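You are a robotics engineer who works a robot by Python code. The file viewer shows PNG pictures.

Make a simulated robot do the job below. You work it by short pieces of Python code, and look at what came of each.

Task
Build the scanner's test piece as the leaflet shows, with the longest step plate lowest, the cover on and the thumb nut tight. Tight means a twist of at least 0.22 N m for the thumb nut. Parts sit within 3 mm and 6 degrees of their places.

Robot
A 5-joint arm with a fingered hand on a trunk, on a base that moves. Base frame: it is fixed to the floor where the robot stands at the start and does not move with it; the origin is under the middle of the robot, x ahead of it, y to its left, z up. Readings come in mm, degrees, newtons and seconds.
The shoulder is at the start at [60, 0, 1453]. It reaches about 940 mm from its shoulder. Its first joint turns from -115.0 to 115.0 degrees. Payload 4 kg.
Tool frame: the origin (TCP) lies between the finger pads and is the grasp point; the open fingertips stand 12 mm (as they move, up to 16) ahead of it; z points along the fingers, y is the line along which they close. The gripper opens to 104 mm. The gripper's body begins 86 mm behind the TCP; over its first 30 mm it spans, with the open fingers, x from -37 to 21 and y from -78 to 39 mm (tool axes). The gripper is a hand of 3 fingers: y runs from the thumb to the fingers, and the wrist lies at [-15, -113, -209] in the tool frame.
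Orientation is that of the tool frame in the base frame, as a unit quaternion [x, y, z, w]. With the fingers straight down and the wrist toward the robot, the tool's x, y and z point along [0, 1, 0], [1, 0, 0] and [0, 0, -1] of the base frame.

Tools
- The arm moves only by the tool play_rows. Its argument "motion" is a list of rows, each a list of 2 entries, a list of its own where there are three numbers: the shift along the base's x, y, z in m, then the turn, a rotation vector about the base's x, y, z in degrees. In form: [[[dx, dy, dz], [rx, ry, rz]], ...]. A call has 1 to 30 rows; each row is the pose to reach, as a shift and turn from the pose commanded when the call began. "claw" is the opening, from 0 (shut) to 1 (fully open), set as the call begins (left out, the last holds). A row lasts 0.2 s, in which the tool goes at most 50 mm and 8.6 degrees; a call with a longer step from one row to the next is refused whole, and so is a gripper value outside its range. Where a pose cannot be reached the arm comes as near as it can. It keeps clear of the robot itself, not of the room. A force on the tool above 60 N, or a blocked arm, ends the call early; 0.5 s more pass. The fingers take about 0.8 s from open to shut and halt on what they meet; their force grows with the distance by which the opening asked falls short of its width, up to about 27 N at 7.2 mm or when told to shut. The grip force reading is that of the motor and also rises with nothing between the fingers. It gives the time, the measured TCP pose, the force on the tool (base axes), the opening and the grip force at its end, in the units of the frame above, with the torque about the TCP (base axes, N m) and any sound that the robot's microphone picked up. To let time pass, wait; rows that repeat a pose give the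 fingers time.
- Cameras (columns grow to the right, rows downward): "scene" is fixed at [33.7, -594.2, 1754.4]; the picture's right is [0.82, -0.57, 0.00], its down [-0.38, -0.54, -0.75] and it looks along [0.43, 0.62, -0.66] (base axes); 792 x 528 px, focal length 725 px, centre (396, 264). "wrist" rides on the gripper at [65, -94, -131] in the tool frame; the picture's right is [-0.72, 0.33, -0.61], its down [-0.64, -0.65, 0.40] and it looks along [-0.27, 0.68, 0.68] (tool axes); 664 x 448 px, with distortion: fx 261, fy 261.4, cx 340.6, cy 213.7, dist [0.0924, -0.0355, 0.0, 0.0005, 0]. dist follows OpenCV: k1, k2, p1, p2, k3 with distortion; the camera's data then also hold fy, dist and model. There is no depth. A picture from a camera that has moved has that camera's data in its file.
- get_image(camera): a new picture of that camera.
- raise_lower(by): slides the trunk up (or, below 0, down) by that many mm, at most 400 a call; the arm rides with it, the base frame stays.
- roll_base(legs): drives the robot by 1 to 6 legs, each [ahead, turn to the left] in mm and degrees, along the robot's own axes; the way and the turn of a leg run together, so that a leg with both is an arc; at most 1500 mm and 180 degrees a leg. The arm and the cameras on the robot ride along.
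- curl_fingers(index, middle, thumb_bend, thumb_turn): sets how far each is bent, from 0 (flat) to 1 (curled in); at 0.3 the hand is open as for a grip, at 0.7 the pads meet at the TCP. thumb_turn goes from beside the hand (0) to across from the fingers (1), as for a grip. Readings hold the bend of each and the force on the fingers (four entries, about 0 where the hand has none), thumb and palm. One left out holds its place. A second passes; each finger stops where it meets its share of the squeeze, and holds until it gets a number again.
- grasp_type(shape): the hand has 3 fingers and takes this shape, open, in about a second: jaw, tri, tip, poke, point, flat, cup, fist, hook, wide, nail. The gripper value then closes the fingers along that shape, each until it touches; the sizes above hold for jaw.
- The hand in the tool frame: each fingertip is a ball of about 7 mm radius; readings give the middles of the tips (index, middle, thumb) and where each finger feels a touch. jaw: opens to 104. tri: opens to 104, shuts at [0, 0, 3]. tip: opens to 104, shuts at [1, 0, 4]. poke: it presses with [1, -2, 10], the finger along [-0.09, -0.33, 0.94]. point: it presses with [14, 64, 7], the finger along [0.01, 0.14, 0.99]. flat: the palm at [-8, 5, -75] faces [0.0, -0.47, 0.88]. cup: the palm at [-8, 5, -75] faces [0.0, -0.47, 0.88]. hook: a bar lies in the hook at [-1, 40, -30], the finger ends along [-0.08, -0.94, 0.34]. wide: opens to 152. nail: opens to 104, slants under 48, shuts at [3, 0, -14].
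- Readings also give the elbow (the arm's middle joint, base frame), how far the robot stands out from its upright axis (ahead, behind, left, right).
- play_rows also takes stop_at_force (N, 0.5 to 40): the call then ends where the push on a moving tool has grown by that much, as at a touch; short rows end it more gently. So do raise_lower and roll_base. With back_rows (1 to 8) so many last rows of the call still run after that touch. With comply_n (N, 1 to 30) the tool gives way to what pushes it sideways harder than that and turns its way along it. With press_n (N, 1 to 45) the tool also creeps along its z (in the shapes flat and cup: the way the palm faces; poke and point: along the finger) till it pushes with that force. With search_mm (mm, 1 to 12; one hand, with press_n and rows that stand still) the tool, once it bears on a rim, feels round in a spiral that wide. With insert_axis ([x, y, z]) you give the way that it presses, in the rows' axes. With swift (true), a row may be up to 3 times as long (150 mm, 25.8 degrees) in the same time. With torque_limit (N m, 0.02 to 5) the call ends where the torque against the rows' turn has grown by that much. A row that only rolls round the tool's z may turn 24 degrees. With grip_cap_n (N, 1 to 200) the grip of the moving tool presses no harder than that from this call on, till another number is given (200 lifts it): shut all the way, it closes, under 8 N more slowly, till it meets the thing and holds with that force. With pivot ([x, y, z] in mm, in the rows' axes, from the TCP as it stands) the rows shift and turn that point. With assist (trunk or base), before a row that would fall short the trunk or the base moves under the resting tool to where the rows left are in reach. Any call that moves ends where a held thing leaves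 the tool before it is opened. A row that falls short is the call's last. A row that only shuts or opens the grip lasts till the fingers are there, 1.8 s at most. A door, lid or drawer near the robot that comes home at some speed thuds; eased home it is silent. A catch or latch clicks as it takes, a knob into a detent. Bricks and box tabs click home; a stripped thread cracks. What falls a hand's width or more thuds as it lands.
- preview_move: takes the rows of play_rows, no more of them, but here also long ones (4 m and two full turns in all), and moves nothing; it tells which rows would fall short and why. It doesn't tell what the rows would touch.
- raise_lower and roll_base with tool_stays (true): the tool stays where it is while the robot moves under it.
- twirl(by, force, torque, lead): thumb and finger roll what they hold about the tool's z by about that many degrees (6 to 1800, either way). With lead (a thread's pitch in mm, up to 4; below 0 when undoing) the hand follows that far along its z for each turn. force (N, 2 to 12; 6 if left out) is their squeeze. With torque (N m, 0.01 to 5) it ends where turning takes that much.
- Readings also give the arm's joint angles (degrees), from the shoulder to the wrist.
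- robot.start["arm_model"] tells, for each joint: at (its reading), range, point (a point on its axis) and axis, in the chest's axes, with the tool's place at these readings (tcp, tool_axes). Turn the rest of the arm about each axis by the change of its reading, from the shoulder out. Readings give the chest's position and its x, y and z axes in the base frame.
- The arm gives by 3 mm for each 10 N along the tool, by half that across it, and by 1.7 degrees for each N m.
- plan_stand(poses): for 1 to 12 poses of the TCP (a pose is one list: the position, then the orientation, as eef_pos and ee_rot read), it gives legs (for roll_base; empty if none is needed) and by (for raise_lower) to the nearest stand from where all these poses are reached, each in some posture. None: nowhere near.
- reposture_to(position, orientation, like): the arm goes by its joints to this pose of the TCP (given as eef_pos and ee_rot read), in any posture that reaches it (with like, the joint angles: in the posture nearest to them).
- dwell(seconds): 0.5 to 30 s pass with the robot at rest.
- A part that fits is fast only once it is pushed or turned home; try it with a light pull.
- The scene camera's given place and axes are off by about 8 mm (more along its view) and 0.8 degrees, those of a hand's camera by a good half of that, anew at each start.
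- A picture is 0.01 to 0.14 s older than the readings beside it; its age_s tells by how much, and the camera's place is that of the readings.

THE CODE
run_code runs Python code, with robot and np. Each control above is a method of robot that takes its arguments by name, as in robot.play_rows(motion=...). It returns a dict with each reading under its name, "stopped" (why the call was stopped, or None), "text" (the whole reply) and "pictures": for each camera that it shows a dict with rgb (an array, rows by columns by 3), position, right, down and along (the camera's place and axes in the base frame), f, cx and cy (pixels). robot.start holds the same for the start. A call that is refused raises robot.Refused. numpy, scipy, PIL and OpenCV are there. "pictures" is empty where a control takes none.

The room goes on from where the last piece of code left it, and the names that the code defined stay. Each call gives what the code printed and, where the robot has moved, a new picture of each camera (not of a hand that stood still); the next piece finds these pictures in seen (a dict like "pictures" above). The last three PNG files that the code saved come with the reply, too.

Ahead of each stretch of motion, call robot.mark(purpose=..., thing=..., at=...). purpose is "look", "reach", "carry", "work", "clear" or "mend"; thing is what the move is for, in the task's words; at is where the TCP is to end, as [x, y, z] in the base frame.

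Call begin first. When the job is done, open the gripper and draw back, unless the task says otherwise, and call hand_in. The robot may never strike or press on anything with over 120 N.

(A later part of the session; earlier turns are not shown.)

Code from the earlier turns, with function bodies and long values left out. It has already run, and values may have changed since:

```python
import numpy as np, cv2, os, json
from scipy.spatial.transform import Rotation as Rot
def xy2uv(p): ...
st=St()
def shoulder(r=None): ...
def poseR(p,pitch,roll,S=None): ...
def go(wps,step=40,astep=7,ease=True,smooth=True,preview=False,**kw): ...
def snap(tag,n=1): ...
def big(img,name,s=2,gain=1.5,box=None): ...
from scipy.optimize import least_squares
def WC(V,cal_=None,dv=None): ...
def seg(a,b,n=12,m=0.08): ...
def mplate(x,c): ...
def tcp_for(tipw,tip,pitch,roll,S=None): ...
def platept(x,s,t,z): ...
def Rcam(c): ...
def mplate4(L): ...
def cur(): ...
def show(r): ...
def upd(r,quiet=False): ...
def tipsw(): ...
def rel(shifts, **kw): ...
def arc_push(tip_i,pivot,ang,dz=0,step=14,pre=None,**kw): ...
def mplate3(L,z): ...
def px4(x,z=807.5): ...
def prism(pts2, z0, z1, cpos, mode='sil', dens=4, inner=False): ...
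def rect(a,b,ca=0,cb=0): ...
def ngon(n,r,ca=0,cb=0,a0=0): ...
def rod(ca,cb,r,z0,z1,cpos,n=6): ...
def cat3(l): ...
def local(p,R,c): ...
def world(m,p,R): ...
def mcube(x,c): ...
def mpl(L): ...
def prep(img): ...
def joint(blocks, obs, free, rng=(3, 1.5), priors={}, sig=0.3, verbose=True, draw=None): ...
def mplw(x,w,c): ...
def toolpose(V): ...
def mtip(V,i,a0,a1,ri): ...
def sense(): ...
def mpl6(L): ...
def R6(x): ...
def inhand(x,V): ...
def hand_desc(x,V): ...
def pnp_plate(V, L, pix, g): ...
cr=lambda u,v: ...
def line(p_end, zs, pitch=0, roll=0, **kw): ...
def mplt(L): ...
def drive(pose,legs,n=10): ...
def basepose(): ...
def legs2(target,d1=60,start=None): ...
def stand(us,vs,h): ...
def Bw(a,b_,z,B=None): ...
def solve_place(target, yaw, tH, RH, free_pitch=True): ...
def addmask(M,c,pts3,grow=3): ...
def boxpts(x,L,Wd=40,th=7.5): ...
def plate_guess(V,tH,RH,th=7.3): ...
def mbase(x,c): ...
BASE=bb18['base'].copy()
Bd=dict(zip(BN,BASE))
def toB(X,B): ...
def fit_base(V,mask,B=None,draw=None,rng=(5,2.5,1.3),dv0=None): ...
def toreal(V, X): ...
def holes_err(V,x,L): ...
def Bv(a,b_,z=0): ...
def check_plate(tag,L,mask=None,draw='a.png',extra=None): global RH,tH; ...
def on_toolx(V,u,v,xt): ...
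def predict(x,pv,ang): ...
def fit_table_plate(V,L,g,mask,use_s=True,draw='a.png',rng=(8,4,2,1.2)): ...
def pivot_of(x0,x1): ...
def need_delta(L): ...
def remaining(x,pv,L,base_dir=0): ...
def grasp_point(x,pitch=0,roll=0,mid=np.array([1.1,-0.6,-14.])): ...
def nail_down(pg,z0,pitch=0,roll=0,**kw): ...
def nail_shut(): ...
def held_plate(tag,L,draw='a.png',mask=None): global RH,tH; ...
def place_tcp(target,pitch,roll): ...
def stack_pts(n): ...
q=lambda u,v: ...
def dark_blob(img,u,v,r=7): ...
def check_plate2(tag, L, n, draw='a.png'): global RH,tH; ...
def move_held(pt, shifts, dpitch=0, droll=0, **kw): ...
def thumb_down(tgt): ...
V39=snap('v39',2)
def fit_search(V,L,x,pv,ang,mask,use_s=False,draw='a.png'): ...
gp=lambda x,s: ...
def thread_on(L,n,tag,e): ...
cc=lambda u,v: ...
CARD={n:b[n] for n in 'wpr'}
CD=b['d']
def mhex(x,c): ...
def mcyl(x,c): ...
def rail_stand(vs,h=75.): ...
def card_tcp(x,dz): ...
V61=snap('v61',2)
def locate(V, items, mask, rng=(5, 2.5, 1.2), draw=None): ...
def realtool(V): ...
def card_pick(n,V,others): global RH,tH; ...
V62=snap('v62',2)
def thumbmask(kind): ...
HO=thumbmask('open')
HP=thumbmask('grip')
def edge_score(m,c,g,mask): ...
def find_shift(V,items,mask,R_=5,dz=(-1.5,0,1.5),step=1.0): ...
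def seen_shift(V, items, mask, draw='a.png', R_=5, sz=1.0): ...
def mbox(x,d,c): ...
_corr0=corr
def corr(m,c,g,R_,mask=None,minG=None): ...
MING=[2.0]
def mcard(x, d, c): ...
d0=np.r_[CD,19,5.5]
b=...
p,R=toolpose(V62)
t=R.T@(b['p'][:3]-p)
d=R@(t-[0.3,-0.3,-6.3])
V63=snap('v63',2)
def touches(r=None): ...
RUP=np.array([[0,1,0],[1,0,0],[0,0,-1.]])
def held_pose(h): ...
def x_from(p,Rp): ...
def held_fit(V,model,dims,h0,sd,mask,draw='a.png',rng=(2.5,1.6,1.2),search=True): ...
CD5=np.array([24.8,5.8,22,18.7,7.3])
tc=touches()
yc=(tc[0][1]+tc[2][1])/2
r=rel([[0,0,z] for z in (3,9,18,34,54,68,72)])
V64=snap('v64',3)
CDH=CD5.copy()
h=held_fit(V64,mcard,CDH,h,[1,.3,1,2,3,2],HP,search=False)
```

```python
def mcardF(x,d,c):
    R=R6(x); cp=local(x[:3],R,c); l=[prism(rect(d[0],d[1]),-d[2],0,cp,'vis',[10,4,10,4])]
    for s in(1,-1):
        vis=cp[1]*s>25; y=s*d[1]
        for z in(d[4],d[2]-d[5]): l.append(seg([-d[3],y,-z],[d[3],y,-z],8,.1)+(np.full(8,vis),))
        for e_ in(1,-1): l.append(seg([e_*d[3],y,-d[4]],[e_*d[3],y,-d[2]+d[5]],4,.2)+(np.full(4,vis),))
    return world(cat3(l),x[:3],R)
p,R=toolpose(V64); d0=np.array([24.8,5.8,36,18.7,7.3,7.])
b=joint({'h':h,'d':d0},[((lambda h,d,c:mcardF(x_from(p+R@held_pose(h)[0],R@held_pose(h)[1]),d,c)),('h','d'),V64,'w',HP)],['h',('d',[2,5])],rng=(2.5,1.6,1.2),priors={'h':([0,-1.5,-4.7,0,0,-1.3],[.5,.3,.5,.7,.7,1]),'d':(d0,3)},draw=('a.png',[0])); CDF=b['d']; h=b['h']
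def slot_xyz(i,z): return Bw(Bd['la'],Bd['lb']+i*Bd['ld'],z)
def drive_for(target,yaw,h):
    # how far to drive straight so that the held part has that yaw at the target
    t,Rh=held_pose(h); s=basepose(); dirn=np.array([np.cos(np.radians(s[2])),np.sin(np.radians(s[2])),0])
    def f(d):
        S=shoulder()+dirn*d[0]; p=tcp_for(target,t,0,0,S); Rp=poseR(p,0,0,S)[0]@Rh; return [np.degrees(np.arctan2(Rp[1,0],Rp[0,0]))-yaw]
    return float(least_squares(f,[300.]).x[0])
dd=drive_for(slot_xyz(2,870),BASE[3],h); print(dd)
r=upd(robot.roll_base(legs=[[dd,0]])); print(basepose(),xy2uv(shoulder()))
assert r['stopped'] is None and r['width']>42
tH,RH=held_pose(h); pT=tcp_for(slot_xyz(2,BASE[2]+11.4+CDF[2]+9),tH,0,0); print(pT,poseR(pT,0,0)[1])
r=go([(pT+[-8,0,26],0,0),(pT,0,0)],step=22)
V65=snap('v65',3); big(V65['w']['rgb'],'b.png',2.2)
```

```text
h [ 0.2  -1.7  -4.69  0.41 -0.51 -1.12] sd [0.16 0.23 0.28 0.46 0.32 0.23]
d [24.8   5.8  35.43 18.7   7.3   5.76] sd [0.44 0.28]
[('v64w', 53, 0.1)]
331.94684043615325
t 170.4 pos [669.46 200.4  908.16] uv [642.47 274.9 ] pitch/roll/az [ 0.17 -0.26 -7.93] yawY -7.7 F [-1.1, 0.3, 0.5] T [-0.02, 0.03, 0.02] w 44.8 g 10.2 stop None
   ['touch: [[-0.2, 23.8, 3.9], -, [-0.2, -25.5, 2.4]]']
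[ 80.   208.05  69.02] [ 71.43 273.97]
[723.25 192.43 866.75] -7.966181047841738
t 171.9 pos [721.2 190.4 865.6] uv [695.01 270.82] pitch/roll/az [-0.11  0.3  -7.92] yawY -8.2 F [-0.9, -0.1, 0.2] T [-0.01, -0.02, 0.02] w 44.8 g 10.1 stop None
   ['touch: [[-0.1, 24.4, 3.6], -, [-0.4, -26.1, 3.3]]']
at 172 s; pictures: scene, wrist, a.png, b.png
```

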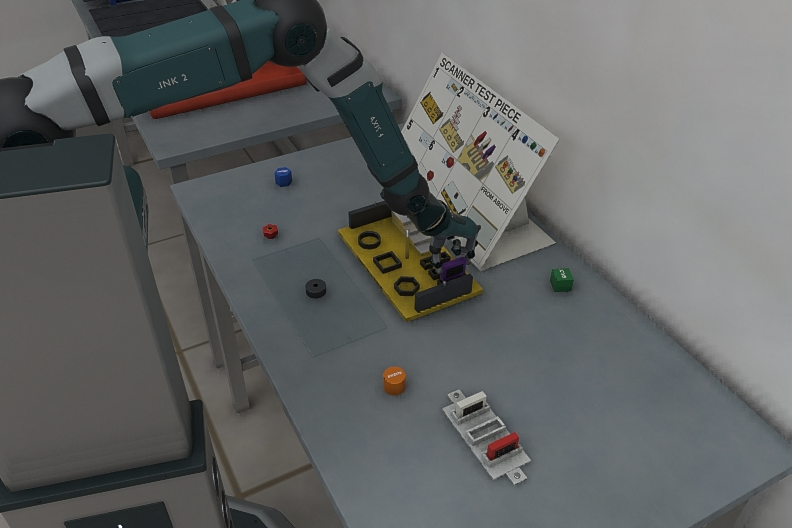

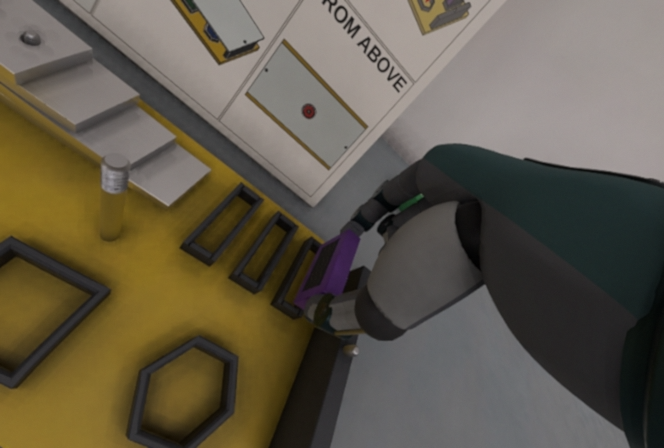

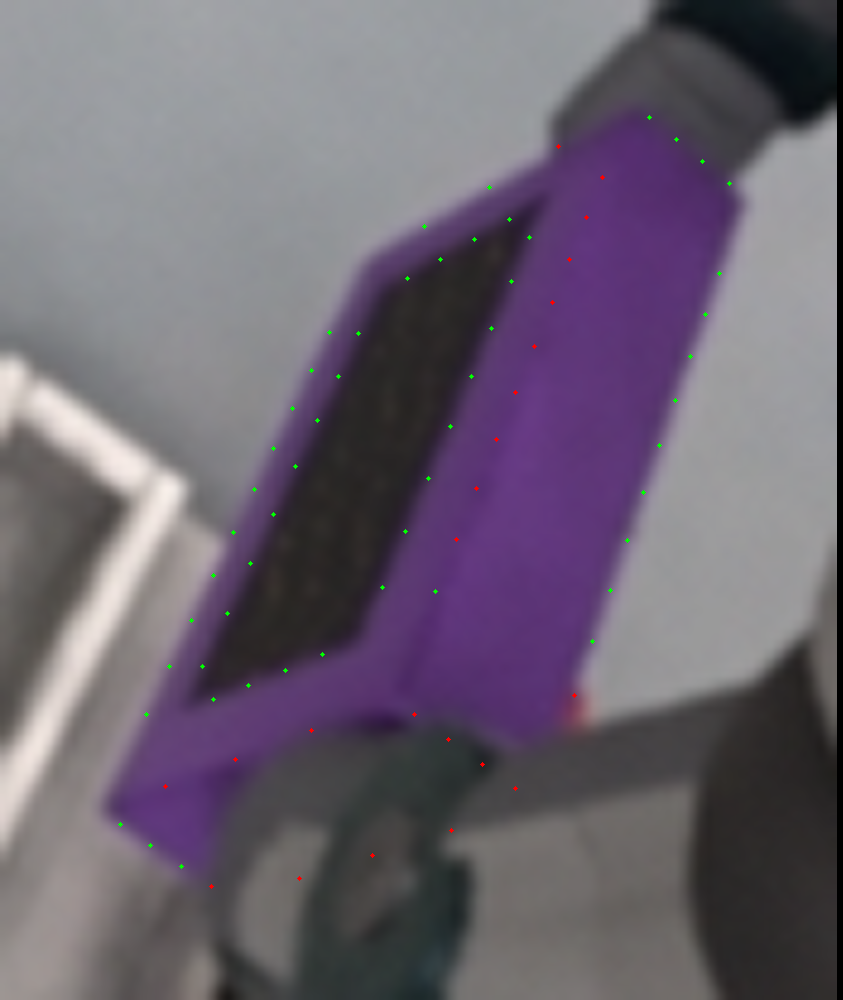

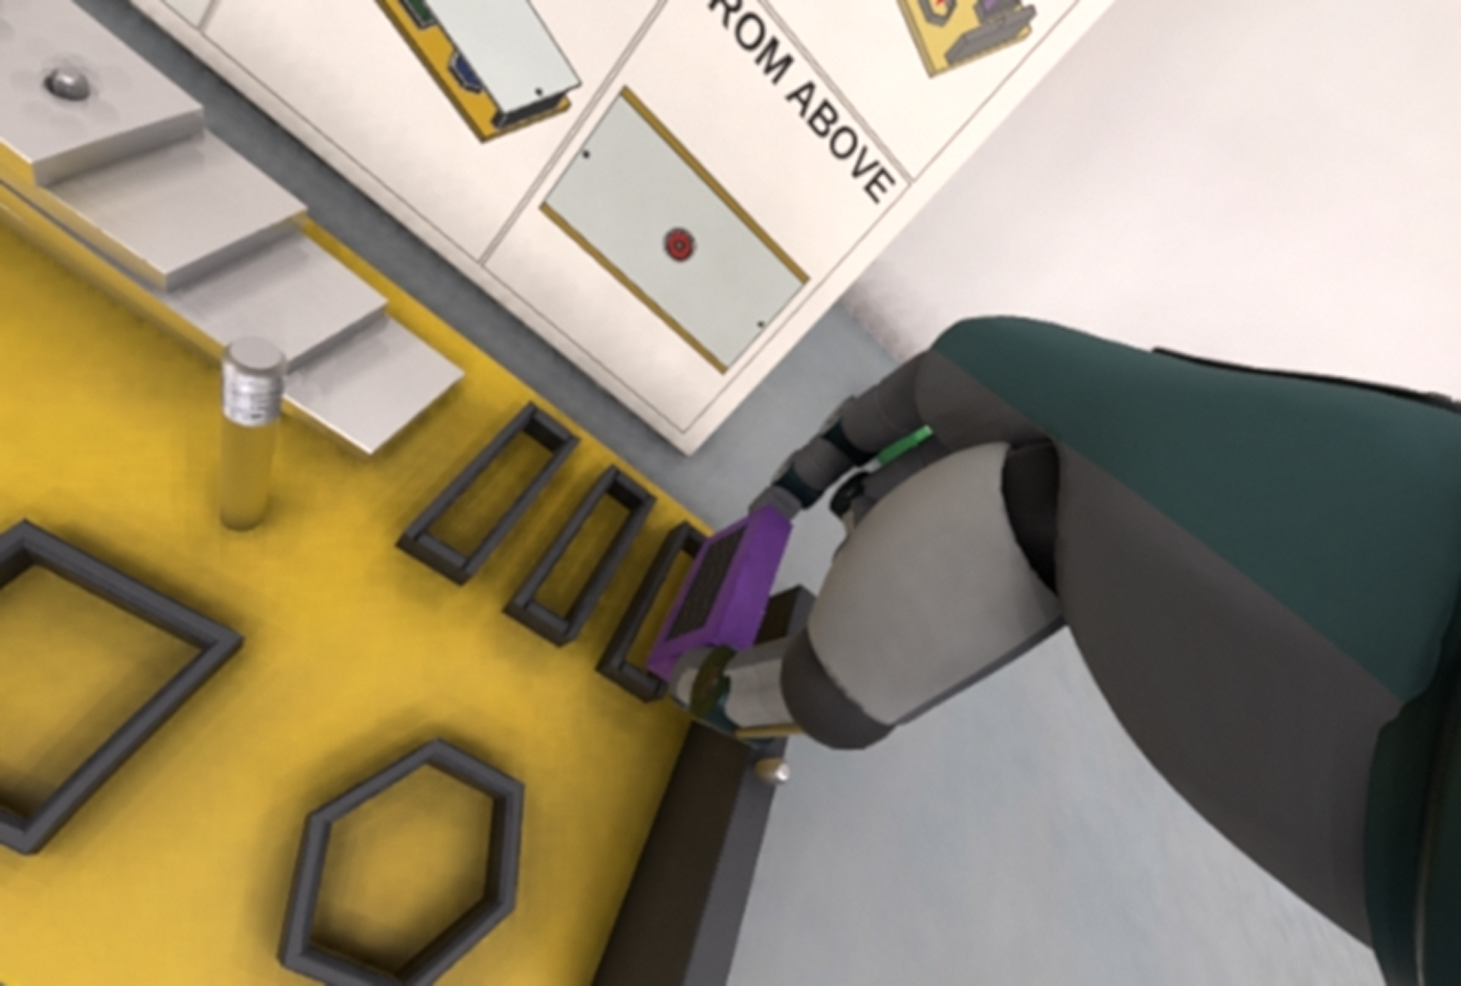

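```python
import inspect
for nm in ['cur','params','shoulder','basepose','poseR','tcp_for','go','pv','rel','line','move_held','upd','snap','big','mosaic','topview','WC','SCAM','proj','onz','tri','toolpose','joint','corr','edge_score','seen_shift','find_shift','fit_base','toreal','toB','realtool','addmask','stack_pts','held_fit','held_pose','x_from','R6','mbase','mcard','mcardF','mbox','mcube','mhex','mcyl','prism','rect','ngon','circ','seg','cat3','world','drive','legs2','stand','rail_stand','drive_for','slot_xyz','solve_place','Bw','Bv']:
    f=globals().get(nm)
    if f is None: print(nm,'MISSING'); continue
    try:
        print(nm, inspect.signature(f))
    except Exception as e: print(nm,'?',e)
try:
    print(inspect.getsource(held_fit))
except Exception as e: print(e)
print(h, BASE, CARD)
```

```text
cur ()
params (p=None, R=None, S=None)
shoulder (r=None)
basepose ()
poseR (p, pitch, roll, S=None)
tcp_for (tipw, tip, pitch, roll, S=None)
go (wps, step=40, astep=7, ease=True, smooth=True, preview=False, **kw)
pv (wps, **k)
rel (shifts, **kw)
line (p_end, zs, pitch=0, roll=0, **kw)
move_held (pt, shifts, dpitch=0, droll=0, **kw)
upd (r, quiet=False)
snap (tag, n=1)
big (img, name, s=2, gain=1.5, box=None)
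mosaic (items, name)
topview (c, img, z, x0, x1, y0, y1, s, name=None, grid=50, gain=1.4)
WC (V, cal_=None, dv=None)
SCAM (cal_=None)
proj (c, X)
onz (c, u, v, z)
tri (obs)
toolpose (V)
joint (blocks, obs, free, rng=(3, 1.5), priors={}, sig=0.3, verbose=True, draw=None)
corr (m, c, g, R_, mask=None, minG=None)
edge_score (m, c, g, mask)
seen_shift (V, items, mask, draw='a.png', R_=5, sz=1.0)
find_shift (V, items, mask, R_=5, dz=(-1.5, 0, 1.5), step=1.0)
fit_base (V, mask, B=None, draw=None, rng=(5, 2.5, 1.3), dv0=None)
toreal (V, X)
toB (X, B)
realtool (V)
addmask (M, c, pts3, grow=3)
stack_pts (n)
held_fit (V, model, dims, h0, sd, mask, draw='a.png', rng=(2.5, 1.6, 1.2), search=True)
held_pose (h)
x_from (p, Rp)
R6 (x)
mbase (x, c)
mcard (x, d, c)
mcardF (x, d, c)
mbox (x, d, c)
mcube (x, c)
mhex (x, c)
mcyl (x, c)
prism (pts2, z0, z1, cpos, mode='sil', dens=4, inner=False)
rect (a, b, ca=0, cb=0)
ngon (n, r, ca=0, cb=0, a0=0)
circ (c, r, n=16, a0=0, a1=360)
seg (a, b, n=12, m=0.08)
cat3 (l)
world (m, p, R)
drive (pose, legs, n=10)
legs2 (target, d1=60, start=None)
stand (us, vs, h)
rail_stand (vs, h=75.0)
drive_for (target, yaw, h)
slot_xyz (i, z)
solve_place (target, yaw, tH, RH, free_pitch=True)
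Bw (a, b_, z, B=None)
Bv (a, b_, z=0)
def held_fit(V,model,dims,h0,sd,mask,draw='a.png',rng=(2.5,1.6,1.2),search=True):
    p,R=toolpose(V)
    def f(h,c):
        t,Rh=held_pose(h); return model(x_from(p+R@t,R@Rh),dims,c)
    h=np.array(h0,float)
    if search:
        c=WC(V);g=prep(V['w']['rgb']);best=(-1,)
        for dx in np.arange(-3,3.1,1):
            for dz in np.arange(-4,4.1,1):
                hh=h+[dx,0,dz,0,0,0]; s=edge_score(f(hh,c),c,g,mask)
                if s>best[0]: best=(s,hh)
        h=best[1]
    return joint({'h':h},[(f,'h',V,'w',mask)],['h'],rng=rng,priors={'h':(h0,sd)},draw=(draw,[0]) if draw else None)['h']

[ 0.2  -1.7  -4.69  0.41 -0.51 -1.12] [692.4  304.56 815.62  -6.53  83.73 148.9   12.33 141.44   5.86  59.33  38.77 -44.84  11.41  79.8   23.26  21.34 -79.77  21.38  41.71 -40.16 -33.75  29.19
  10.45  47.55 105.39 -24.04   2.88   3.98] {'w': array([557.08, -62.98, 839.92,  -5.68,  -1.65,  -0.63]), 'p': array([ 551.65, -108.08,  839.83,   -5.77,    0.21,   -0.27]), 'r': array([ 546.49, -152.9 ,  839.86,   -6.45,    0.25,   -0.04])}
at 172 s; pictures: none, as the robot has not moved
```

```python
big(V65['w']['rgb'],'v65.png')
```

```text
at 172 s; pictures: v65.png
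```

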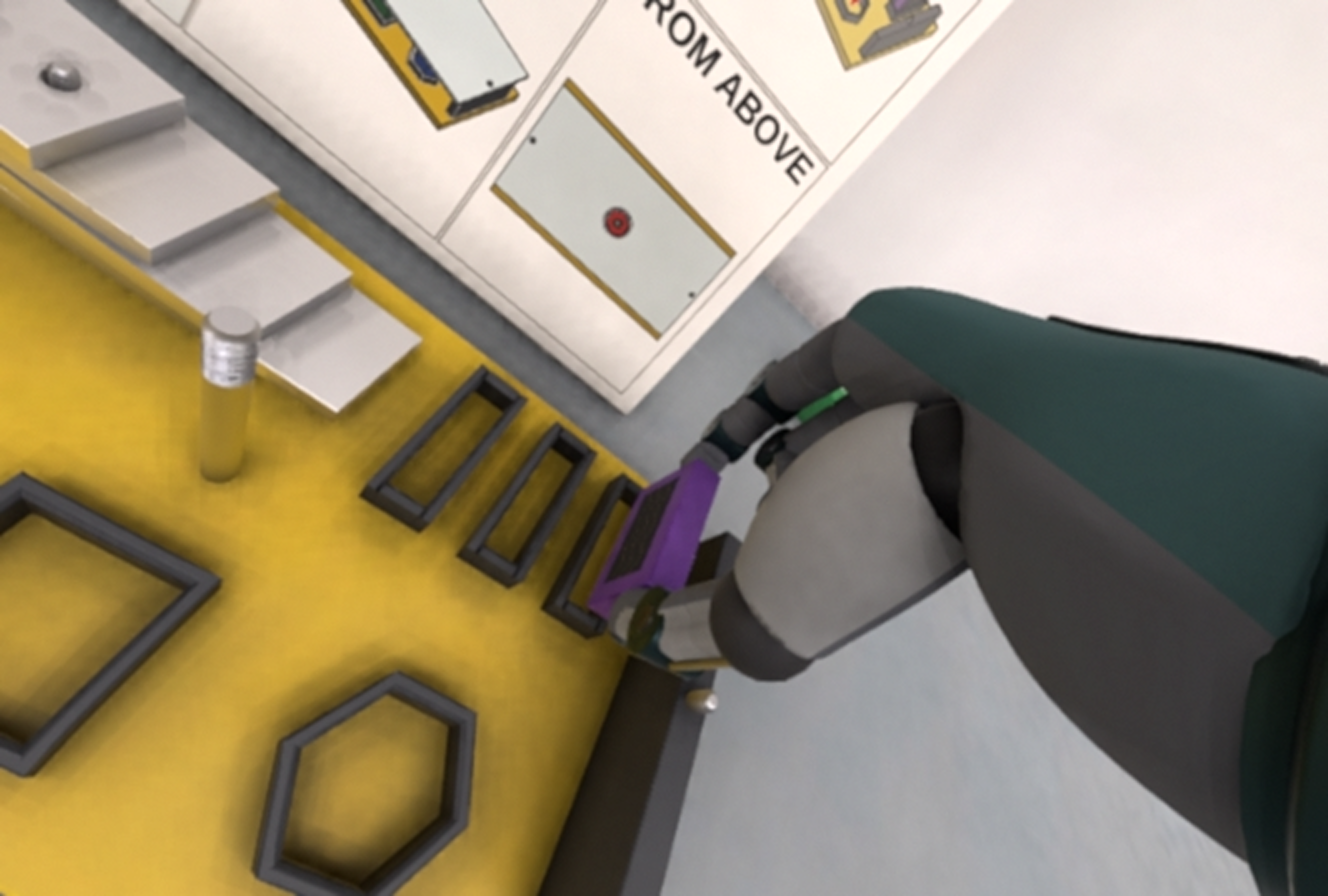

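```python
def card_pts(p,R,h,d=None):
    d=CDF if d is None else d
    t,Rh=held_pose(h); c=p+R@t; Rc=R@Rh
    return np.array([c+Rc@[sx*d[0],sy*d[1],z] for sx in(1,-1) for sy in(1,-1) for z in(0,-d[2])])
def card_offset(V,h0,i,extra=[],sd=[1,.5,1,1.5,1.5,1.5],refit=True):
    h1=held_fit(V,mcardF,CDF,h0,sd,HP,draw='a.png',search=False) if refit else h0
    p,R=toolpose(V); c=WC(V)
    M=addmask(HP,c,card_pts(p,R,h1))
    for q in stack_pts(4)+extra: M=addmask(M,c,q)
    fit_base(V,M,draw='b.png')
    pr,Rr=realtool(V); t,Rh=held_pose(h1); Rc=Rr@Rh; top=pr+Rr@t; bot=top+Rc@[0,0,-CDF[2]]
    x=x_from(top,Rc); s=toB(slot_xyz(i,BASE[2]+Bd['sh']),BASE)
    print('top-slot',toB(top,BASE)-s,'bot-slot',toB(bot,BASE)-s,'yaw err',x[3]-BASE[3],'tilt',x[4:])
    return h1,toB(bot,BASE)-s,x
h1,off,xx=card_offset(V65,h,2)
print(cur())
```

```text
h [ 0.41 -2.   -5.51  1.57  0.55 -1.17] sd [0.18 0.25 0.32 0.56 0.2  0.25]
[('v65w', 57, 0.23)]
dv_v65 [ 0.56  1.24 -0.09  0.14 -0.01  0.08] sd [0.21 0.19 0.09 0.05 0.06 0.04]
[('v65w', 141, 0.15)]
top-slot [-2.38 -2.75 43.7 ] bot-slot [-3.35 -2.27  8.29] yaw err -0.4415128640752801 tilt [0.95 1.47]
(array([721.2, 190.4, 865.6]), array([[ 0.14,  0.99, -0.  ],
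       [ 0.99, -0.14,  0.  ],
       [ 0.  , -0.  , -1.  ]]))
at 172 s; pictures: a.png, b.png
```

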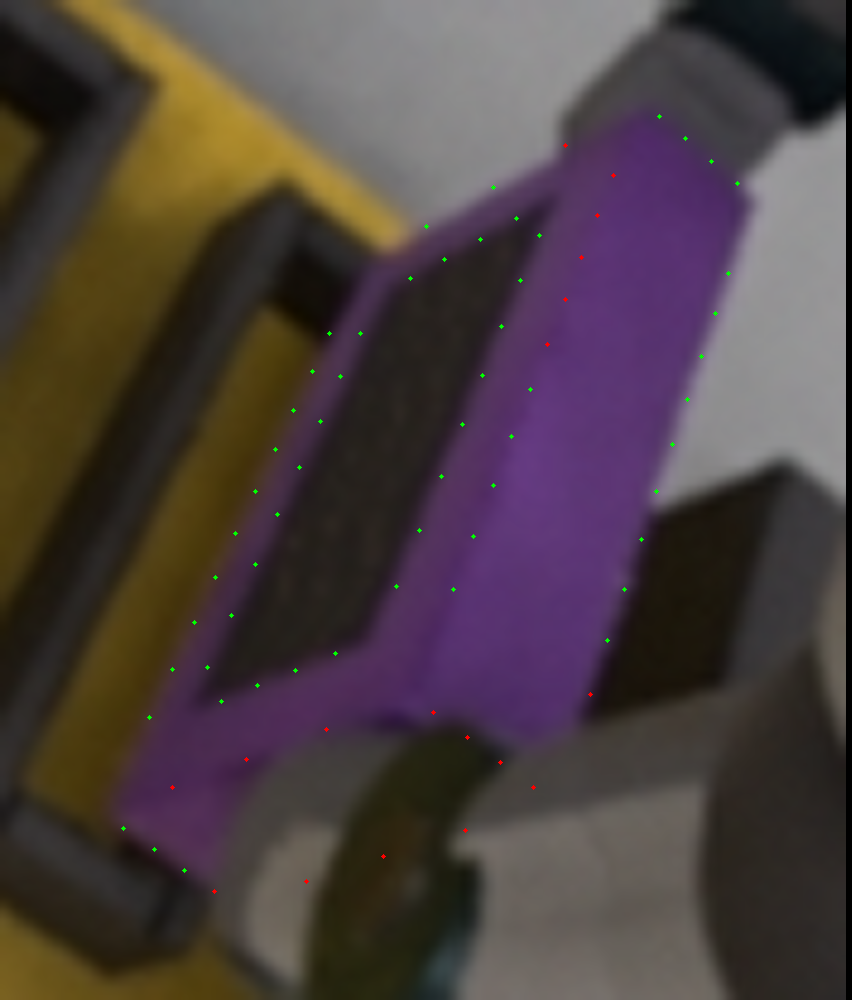

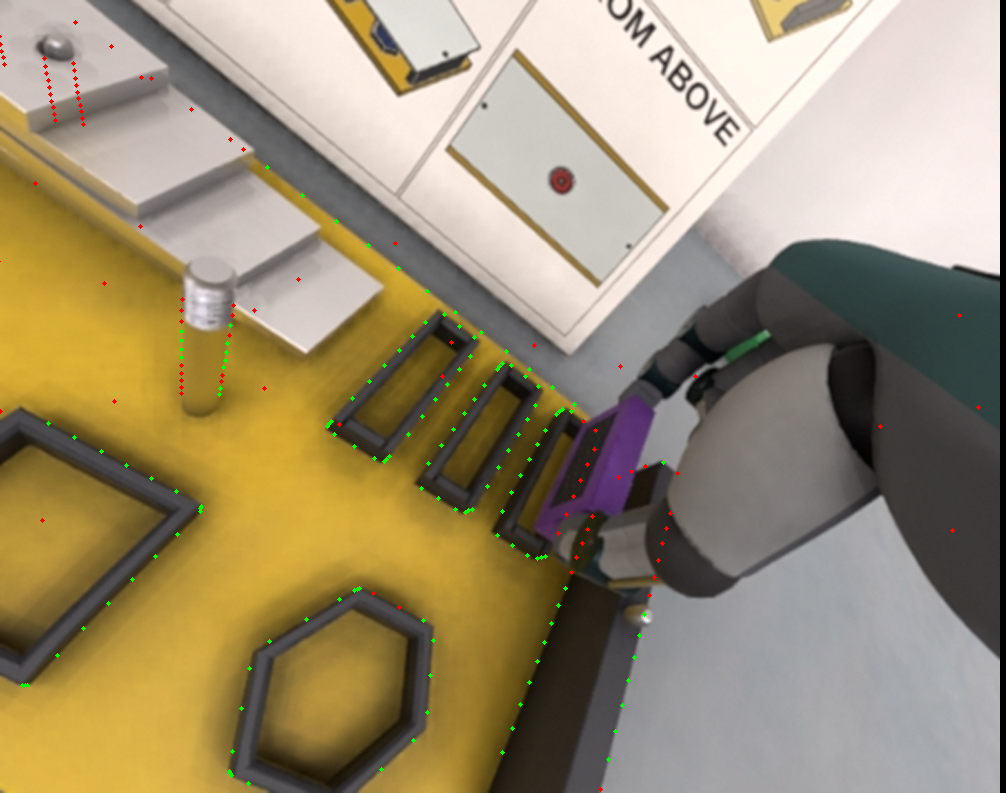

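```python
h=(h+h1)/2*0+h1
def card_bot(h):
    t,Rh=held_pose(h); return t+Rh@[0,0,-CDF[2]]
robot.mark(purpose='carry',thing='purple card',at=[724,192,846])
d=Bv(3.2,2.2,0)
move_held(card_bot(h),[d*0.6+[0,0,-2],d+[0,0,-5],d+[0,0,-5]],dpitch=0.8)
V66=snap('v66',3)
h1,off,xx=card_offset(V66,h,2)
```

```text
t 172.7 pos [725.66 193.   860.55] uv [699.15 273.9 ] pitch/roll/az [ 0.92  0.52 -7.65] yawY -8.1 F [0.1, -0.5, 0.2] T [-0.02, 0.0, 0.01] w 44.8 g 10.3 stop None
   ['touch: [[-0.1, 24.3, 4.4], -, [-0.5, -25.5, 3.3]]']
h [ 0.59 -2.06 -5.57  1.5  -0.48 -0.93] sd [0.17 0.25 0.31 0.56 0.23 0.23]
[('v66w', 50, 0.16)]
dv_v66 [0.07 1.12 0.67 0.07 0.   0.1 ] sd [0.22 0.18 0.1  0.05 0.07 0.04]
[('v66w', 131, 0.18)]
top-slot [ 1.4   0.44 38.31] bot-slot [1.07 0.42 2.88] yaw err -0.6152391471576992 tilt [0.02 0.53]
at 173 s; pictures: scene, wrist, a.png, b.png
```

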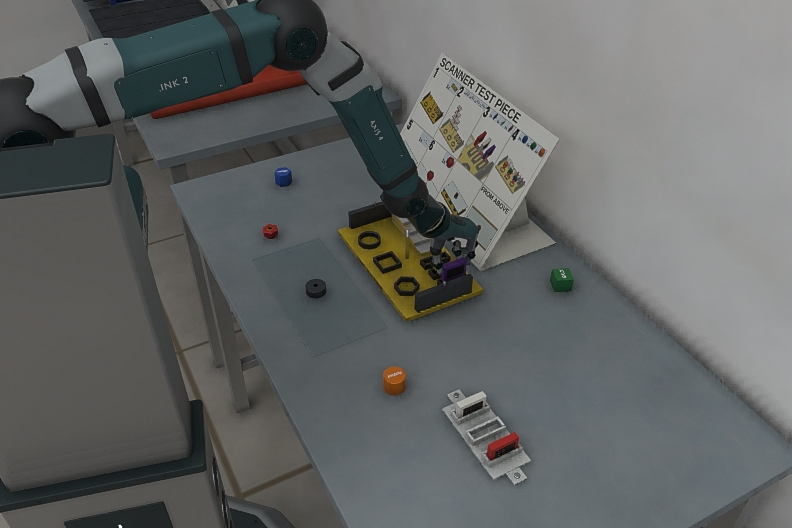

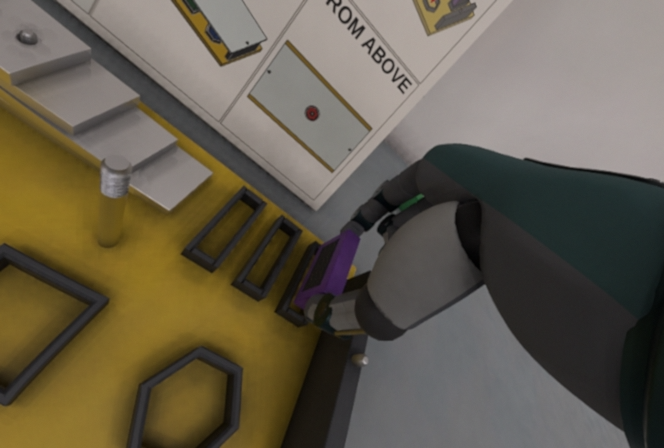

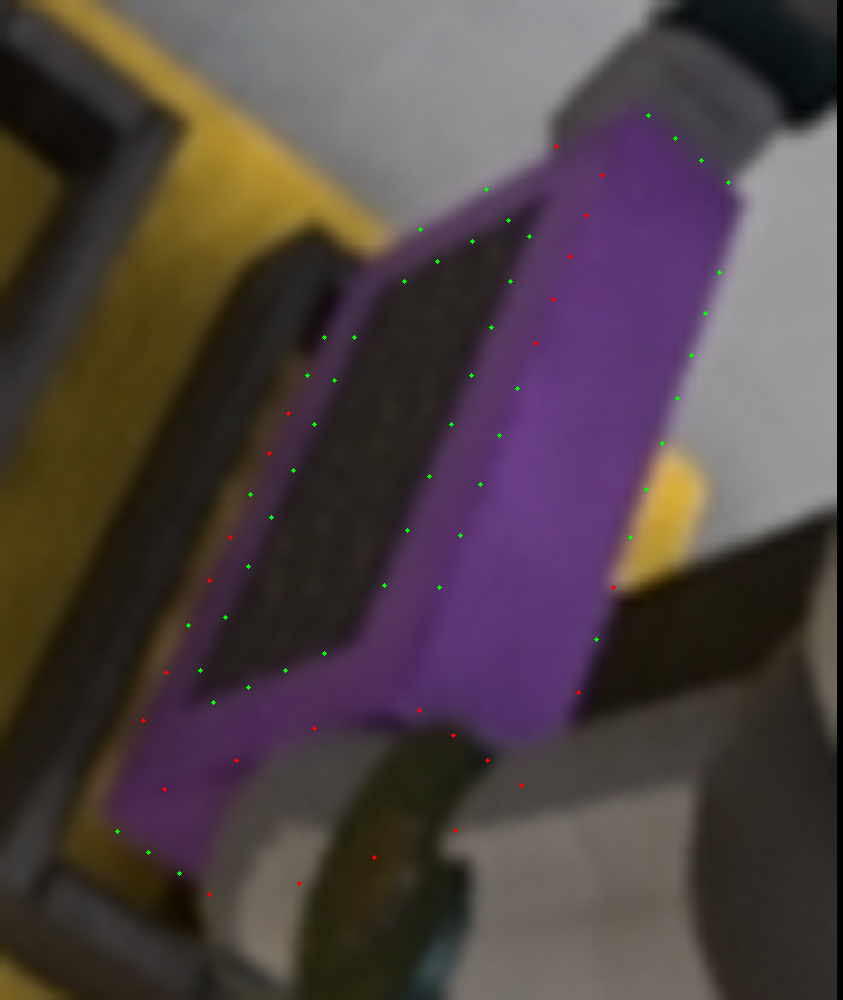

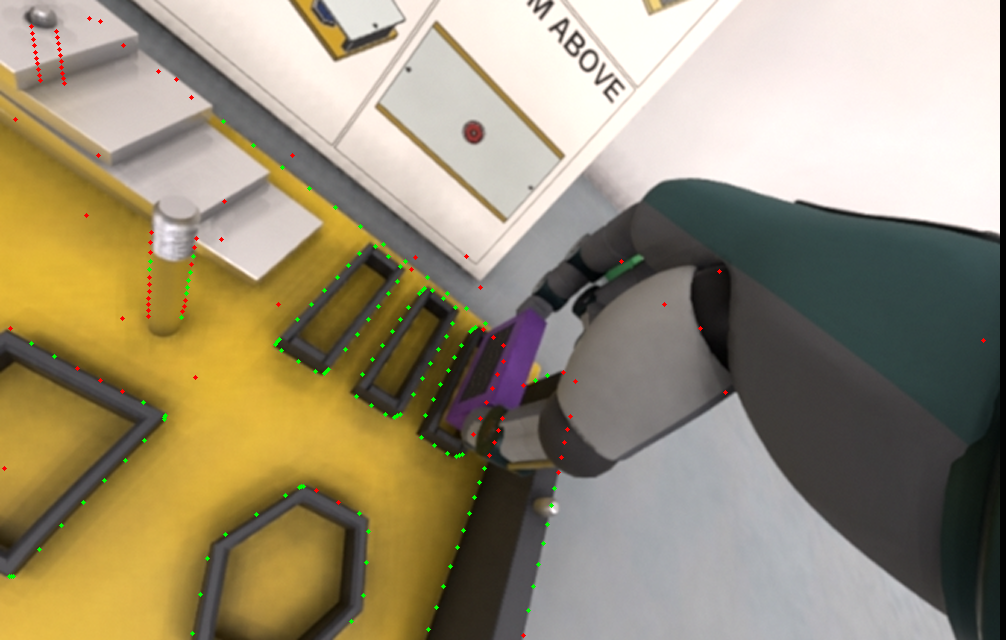

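```python
h=h1
d=Bv(-0.7,-0.1,0)
r=move_held(card_bot(h),[d+[0,0,-z] for z in(2,5,8,11,13,15,16.5)],stop_at_force=3.5)
V67=snap('v67',3)
h1,off,xx=card_offset(V67,h,2)
```

```text
t 174.1 pos [725.33 193.35 854.23] uv [698.78 274.22] pitch/roll/az [ 0.91  0.48 -7.58] yawY -8.0 F [-0.2, -0.9, 0.6] T [-0.01, 0.0, 0.0] w 44.1 g 9.9 stop stopped in row 4: the force on the tool changed by as much as was asked; the commanded pose now lies on the row's line, as far along as the tool got
   ['touch: [[0.5, 22.5, 3.1], -, [1.0, -27.8, 2.7]]', "stopped in row 4: the force on the tool changed by as much as was asked; the commanded pose now lies on the row's line, as far along as the tool got"]
h [ 0.62 -1.81 -4.4   1.11 -2.77 -1.2 ] sd [0.2  0.28 0.36 0.58 0.2  0.23]
[('v67w', 58, 0.21)]
dv_v67 [ 0.35  0.57  0.49  0.07 -0.    0.21] sd [0.21 0.17 0.09 0.05 0.06 0.04]
[('v67w', 131, 0.22)]
top-slot [ 1.5   0.72 31.09] bot-slot [ 1.41 -0.77 -4.31] yaw err -0.37636821127830355 tilt [-2.38  0.42]
at 174 s; pictures: scene, wrist, a.png, b.png
```

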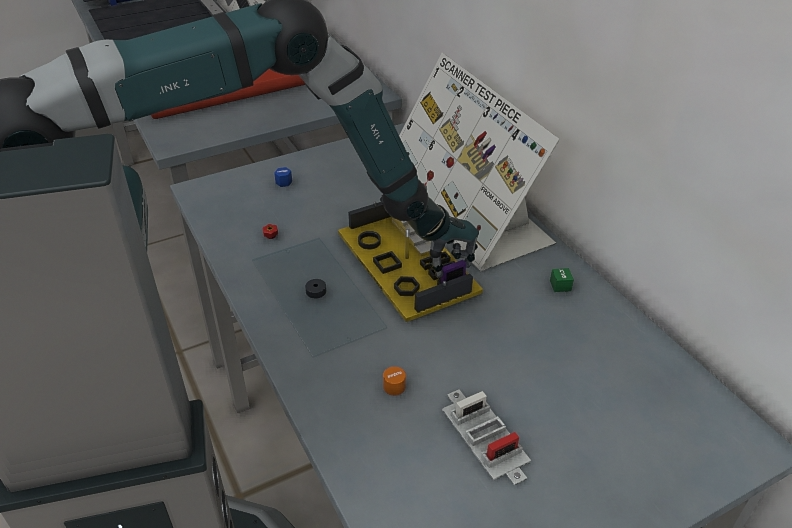

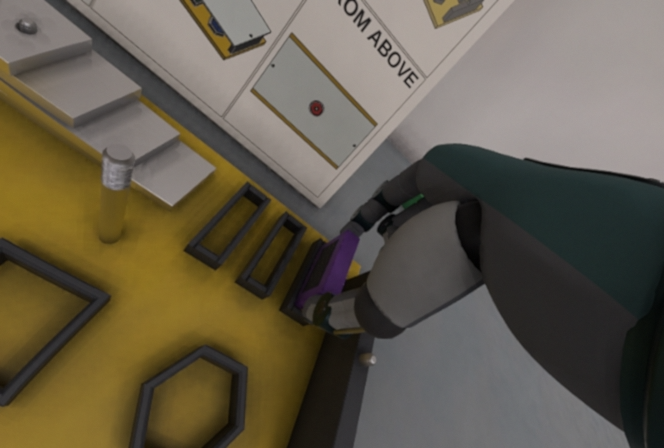

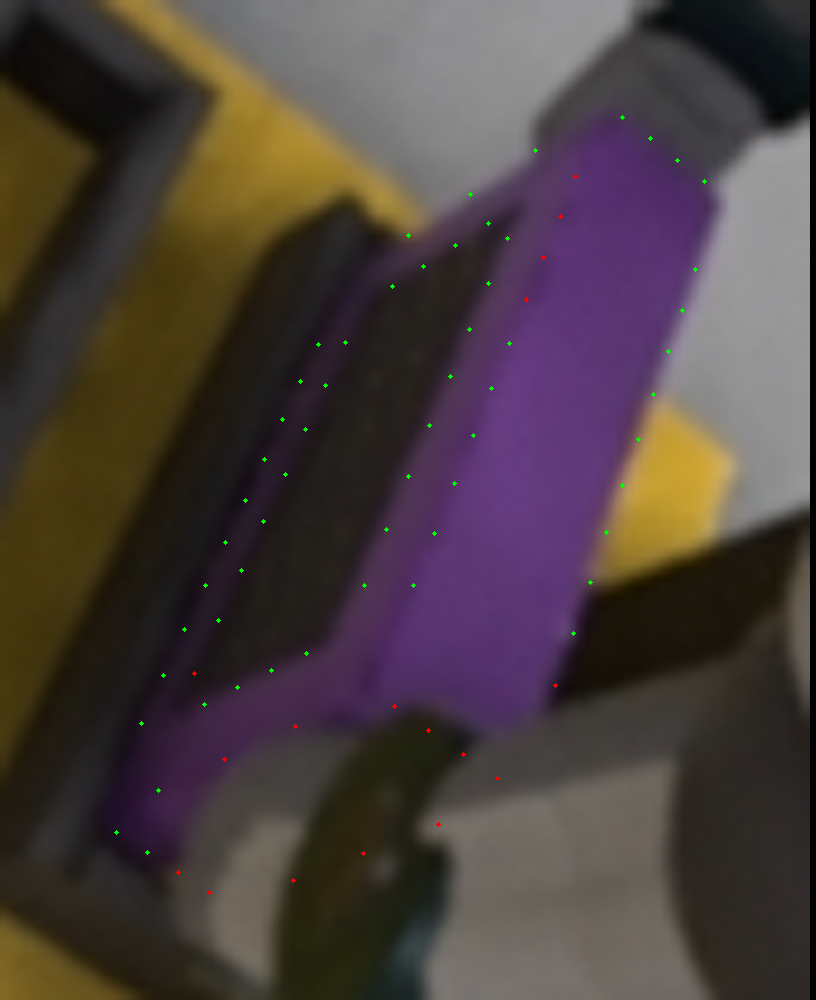

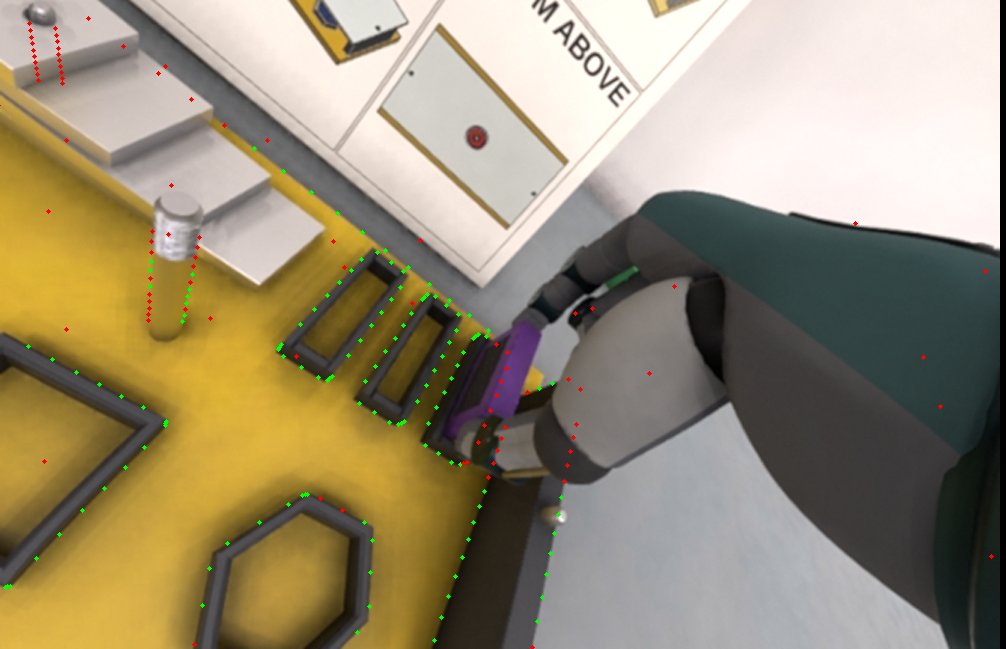

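```python
d=Bv(-0.8,-1.5,0)
r=move_held(card_bot(h),[d+[0,0,-z] for z in(1,3,5,7,8.5,10)],stop_at_force=4)
V68=snap('v68',3)
h1,off,xx=card_offset(V68,h,2)
```

```text
t 175.5 pos [725.05 191.78 846.2 ] uv [698.68 272.62] pitch/roll/az [ 0.89  0.5  -7.75] yawY -8.2 F [-0.4, -0.2, 0.6] T [-0.04, 0.04, -0.01] w 44.0 g 10.1 stop None
   ['touch: [[0.4, 23.1, 3.3], -, [0.9, -27.5, 3.9]]']
h [ 0.69 -2.05 -5.03  1.57 -0.72 -0.72] sd [0.25 0.33 0.47 0.71 0.27 0.31]
[('v68w', 44, 0.16)]
dv_v68 [-0.35  1.58  0.4   0.05 -0.08  0.01] sd [0.22 0.17 0.1  0.05 0.07 0.04]
[('v68w', 123, 0.2)]
top-slot [ 0.7  -0.36 23.2 ] bot-slot [  0.27  -0.56 -12.23] yaw err -0.9131300107992422 tilt [-0.24  0.73]
at 176 s; pictures: scene, wrist, a.png, b.png
```

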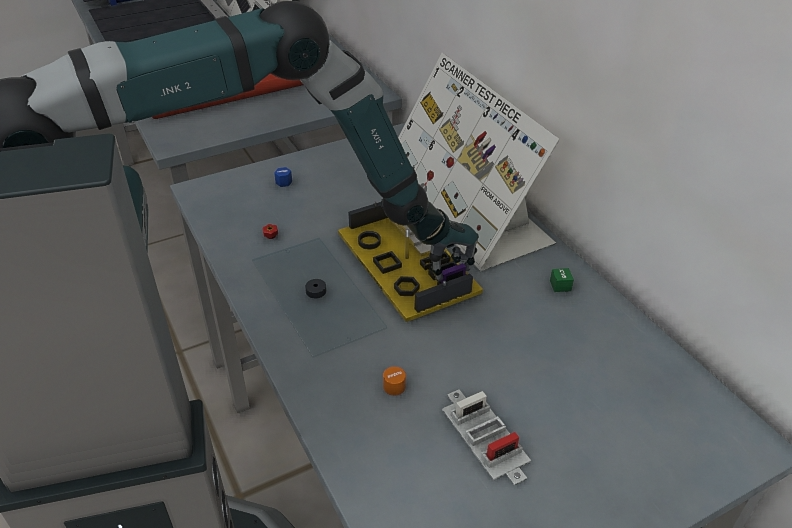

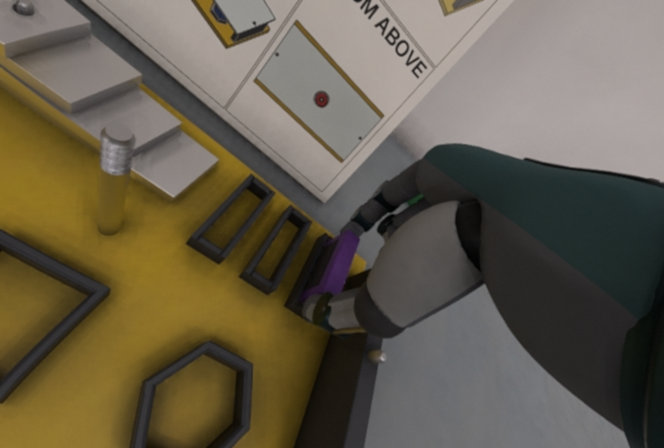

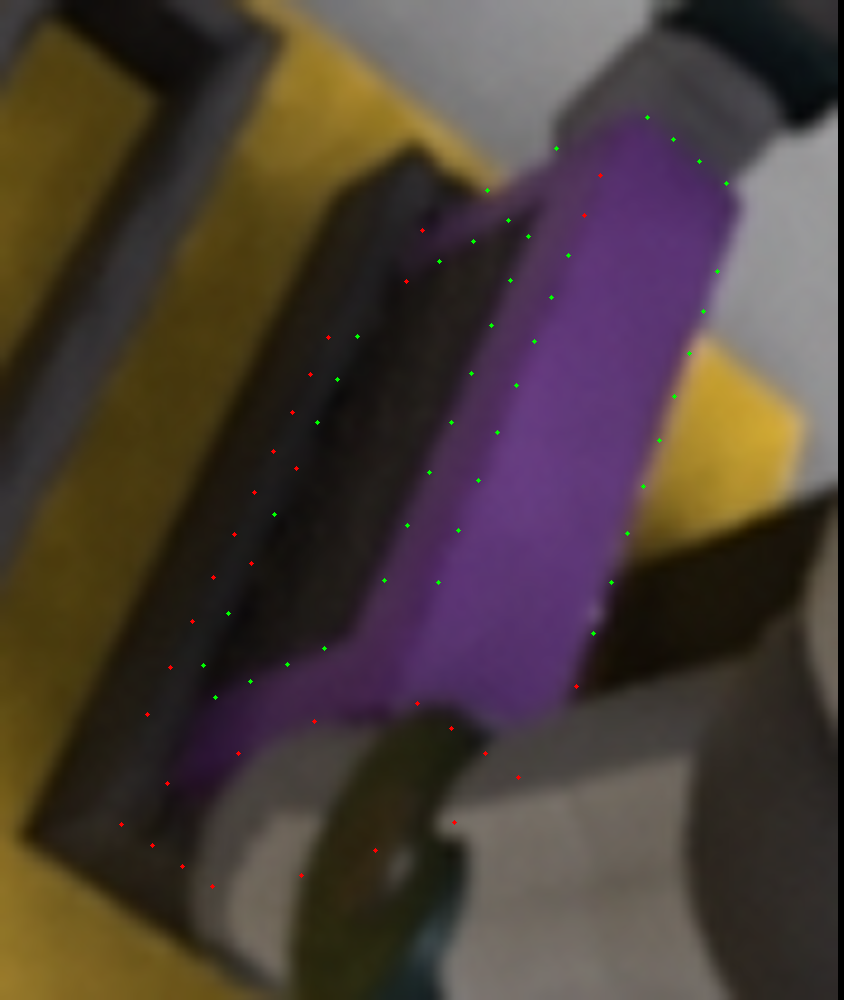

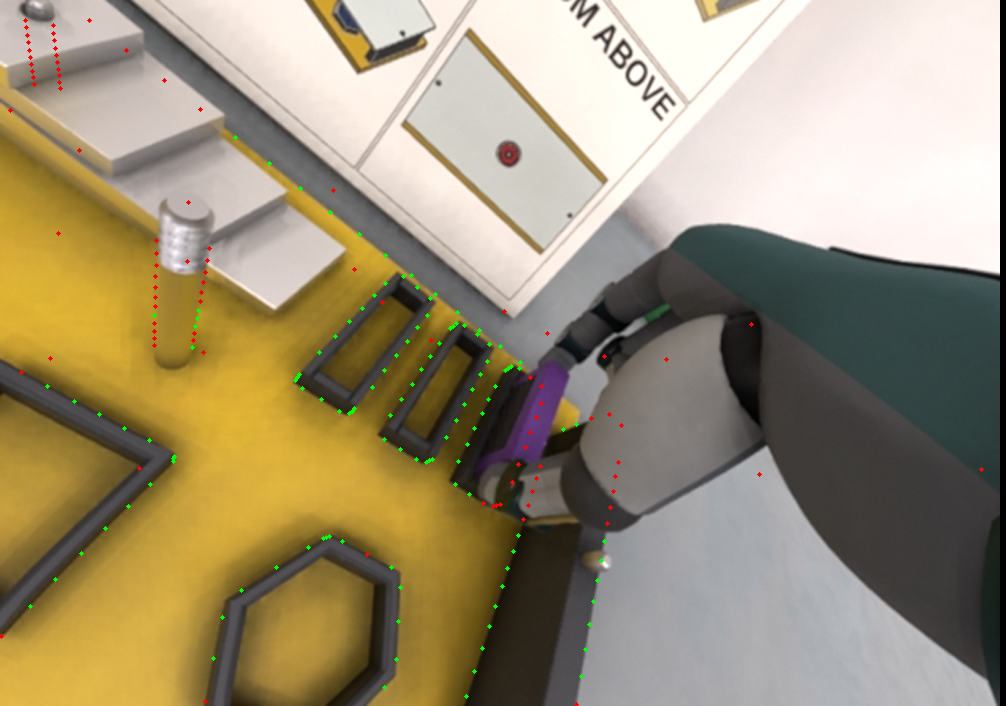

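```python
r=move_held(card_bot(h),[[0,0,-1.2],[0,0,-2.2]],stop_at_force=3)
robot.mark(purpose='clear',thing='purple card',at=[725,192,905])
r=rel([[0,0,0]]*2,claw=0.6)
print(tipsw())
V69=snap('v69',2)
big(V69['w']['rgb'],'a.png',s=3,box=(150,120,450,400))
```

```text
t 176.8 pos [725.63 193.33 844.59] uv [699.08 274.23] pitch/roll/az [ 0.83  0.55 -7.55] yawY -8.1 F [-0.5, -0.7, 1.3] T [0.0, 0.02, 0.0] w 44.0 g 9.3 stop stopped in row 2: the force on the tool changed by as much as was asked; the commanded pose now lies on the row's line, as far along as the tool got
   ['touch: [[0.0, 23.7, 4.4], -, [1.2, -27.1, 2.3]]', "stopped in row 2: the force on the tool changed by as much as was asked; the commanded pose now lies on the row's line, as far along as the tool got"]
t 177.6 pos [724.42 193.98 844.13] uv [697.81 274.74] pitch/roll/az [ 0.83  0.59 -7.54] yawY -8.1 F [0.0, -1.0, -0.3] T [-0.02, 0.03, 0.0] w 58.3 g 0.0 stop None
[[759.44 189.12 840.45]
 [718.37 185.61 900.43]
 [685.49 199.03 840.76]]
at 178 s; pictures: scene, wrist, a.png
```

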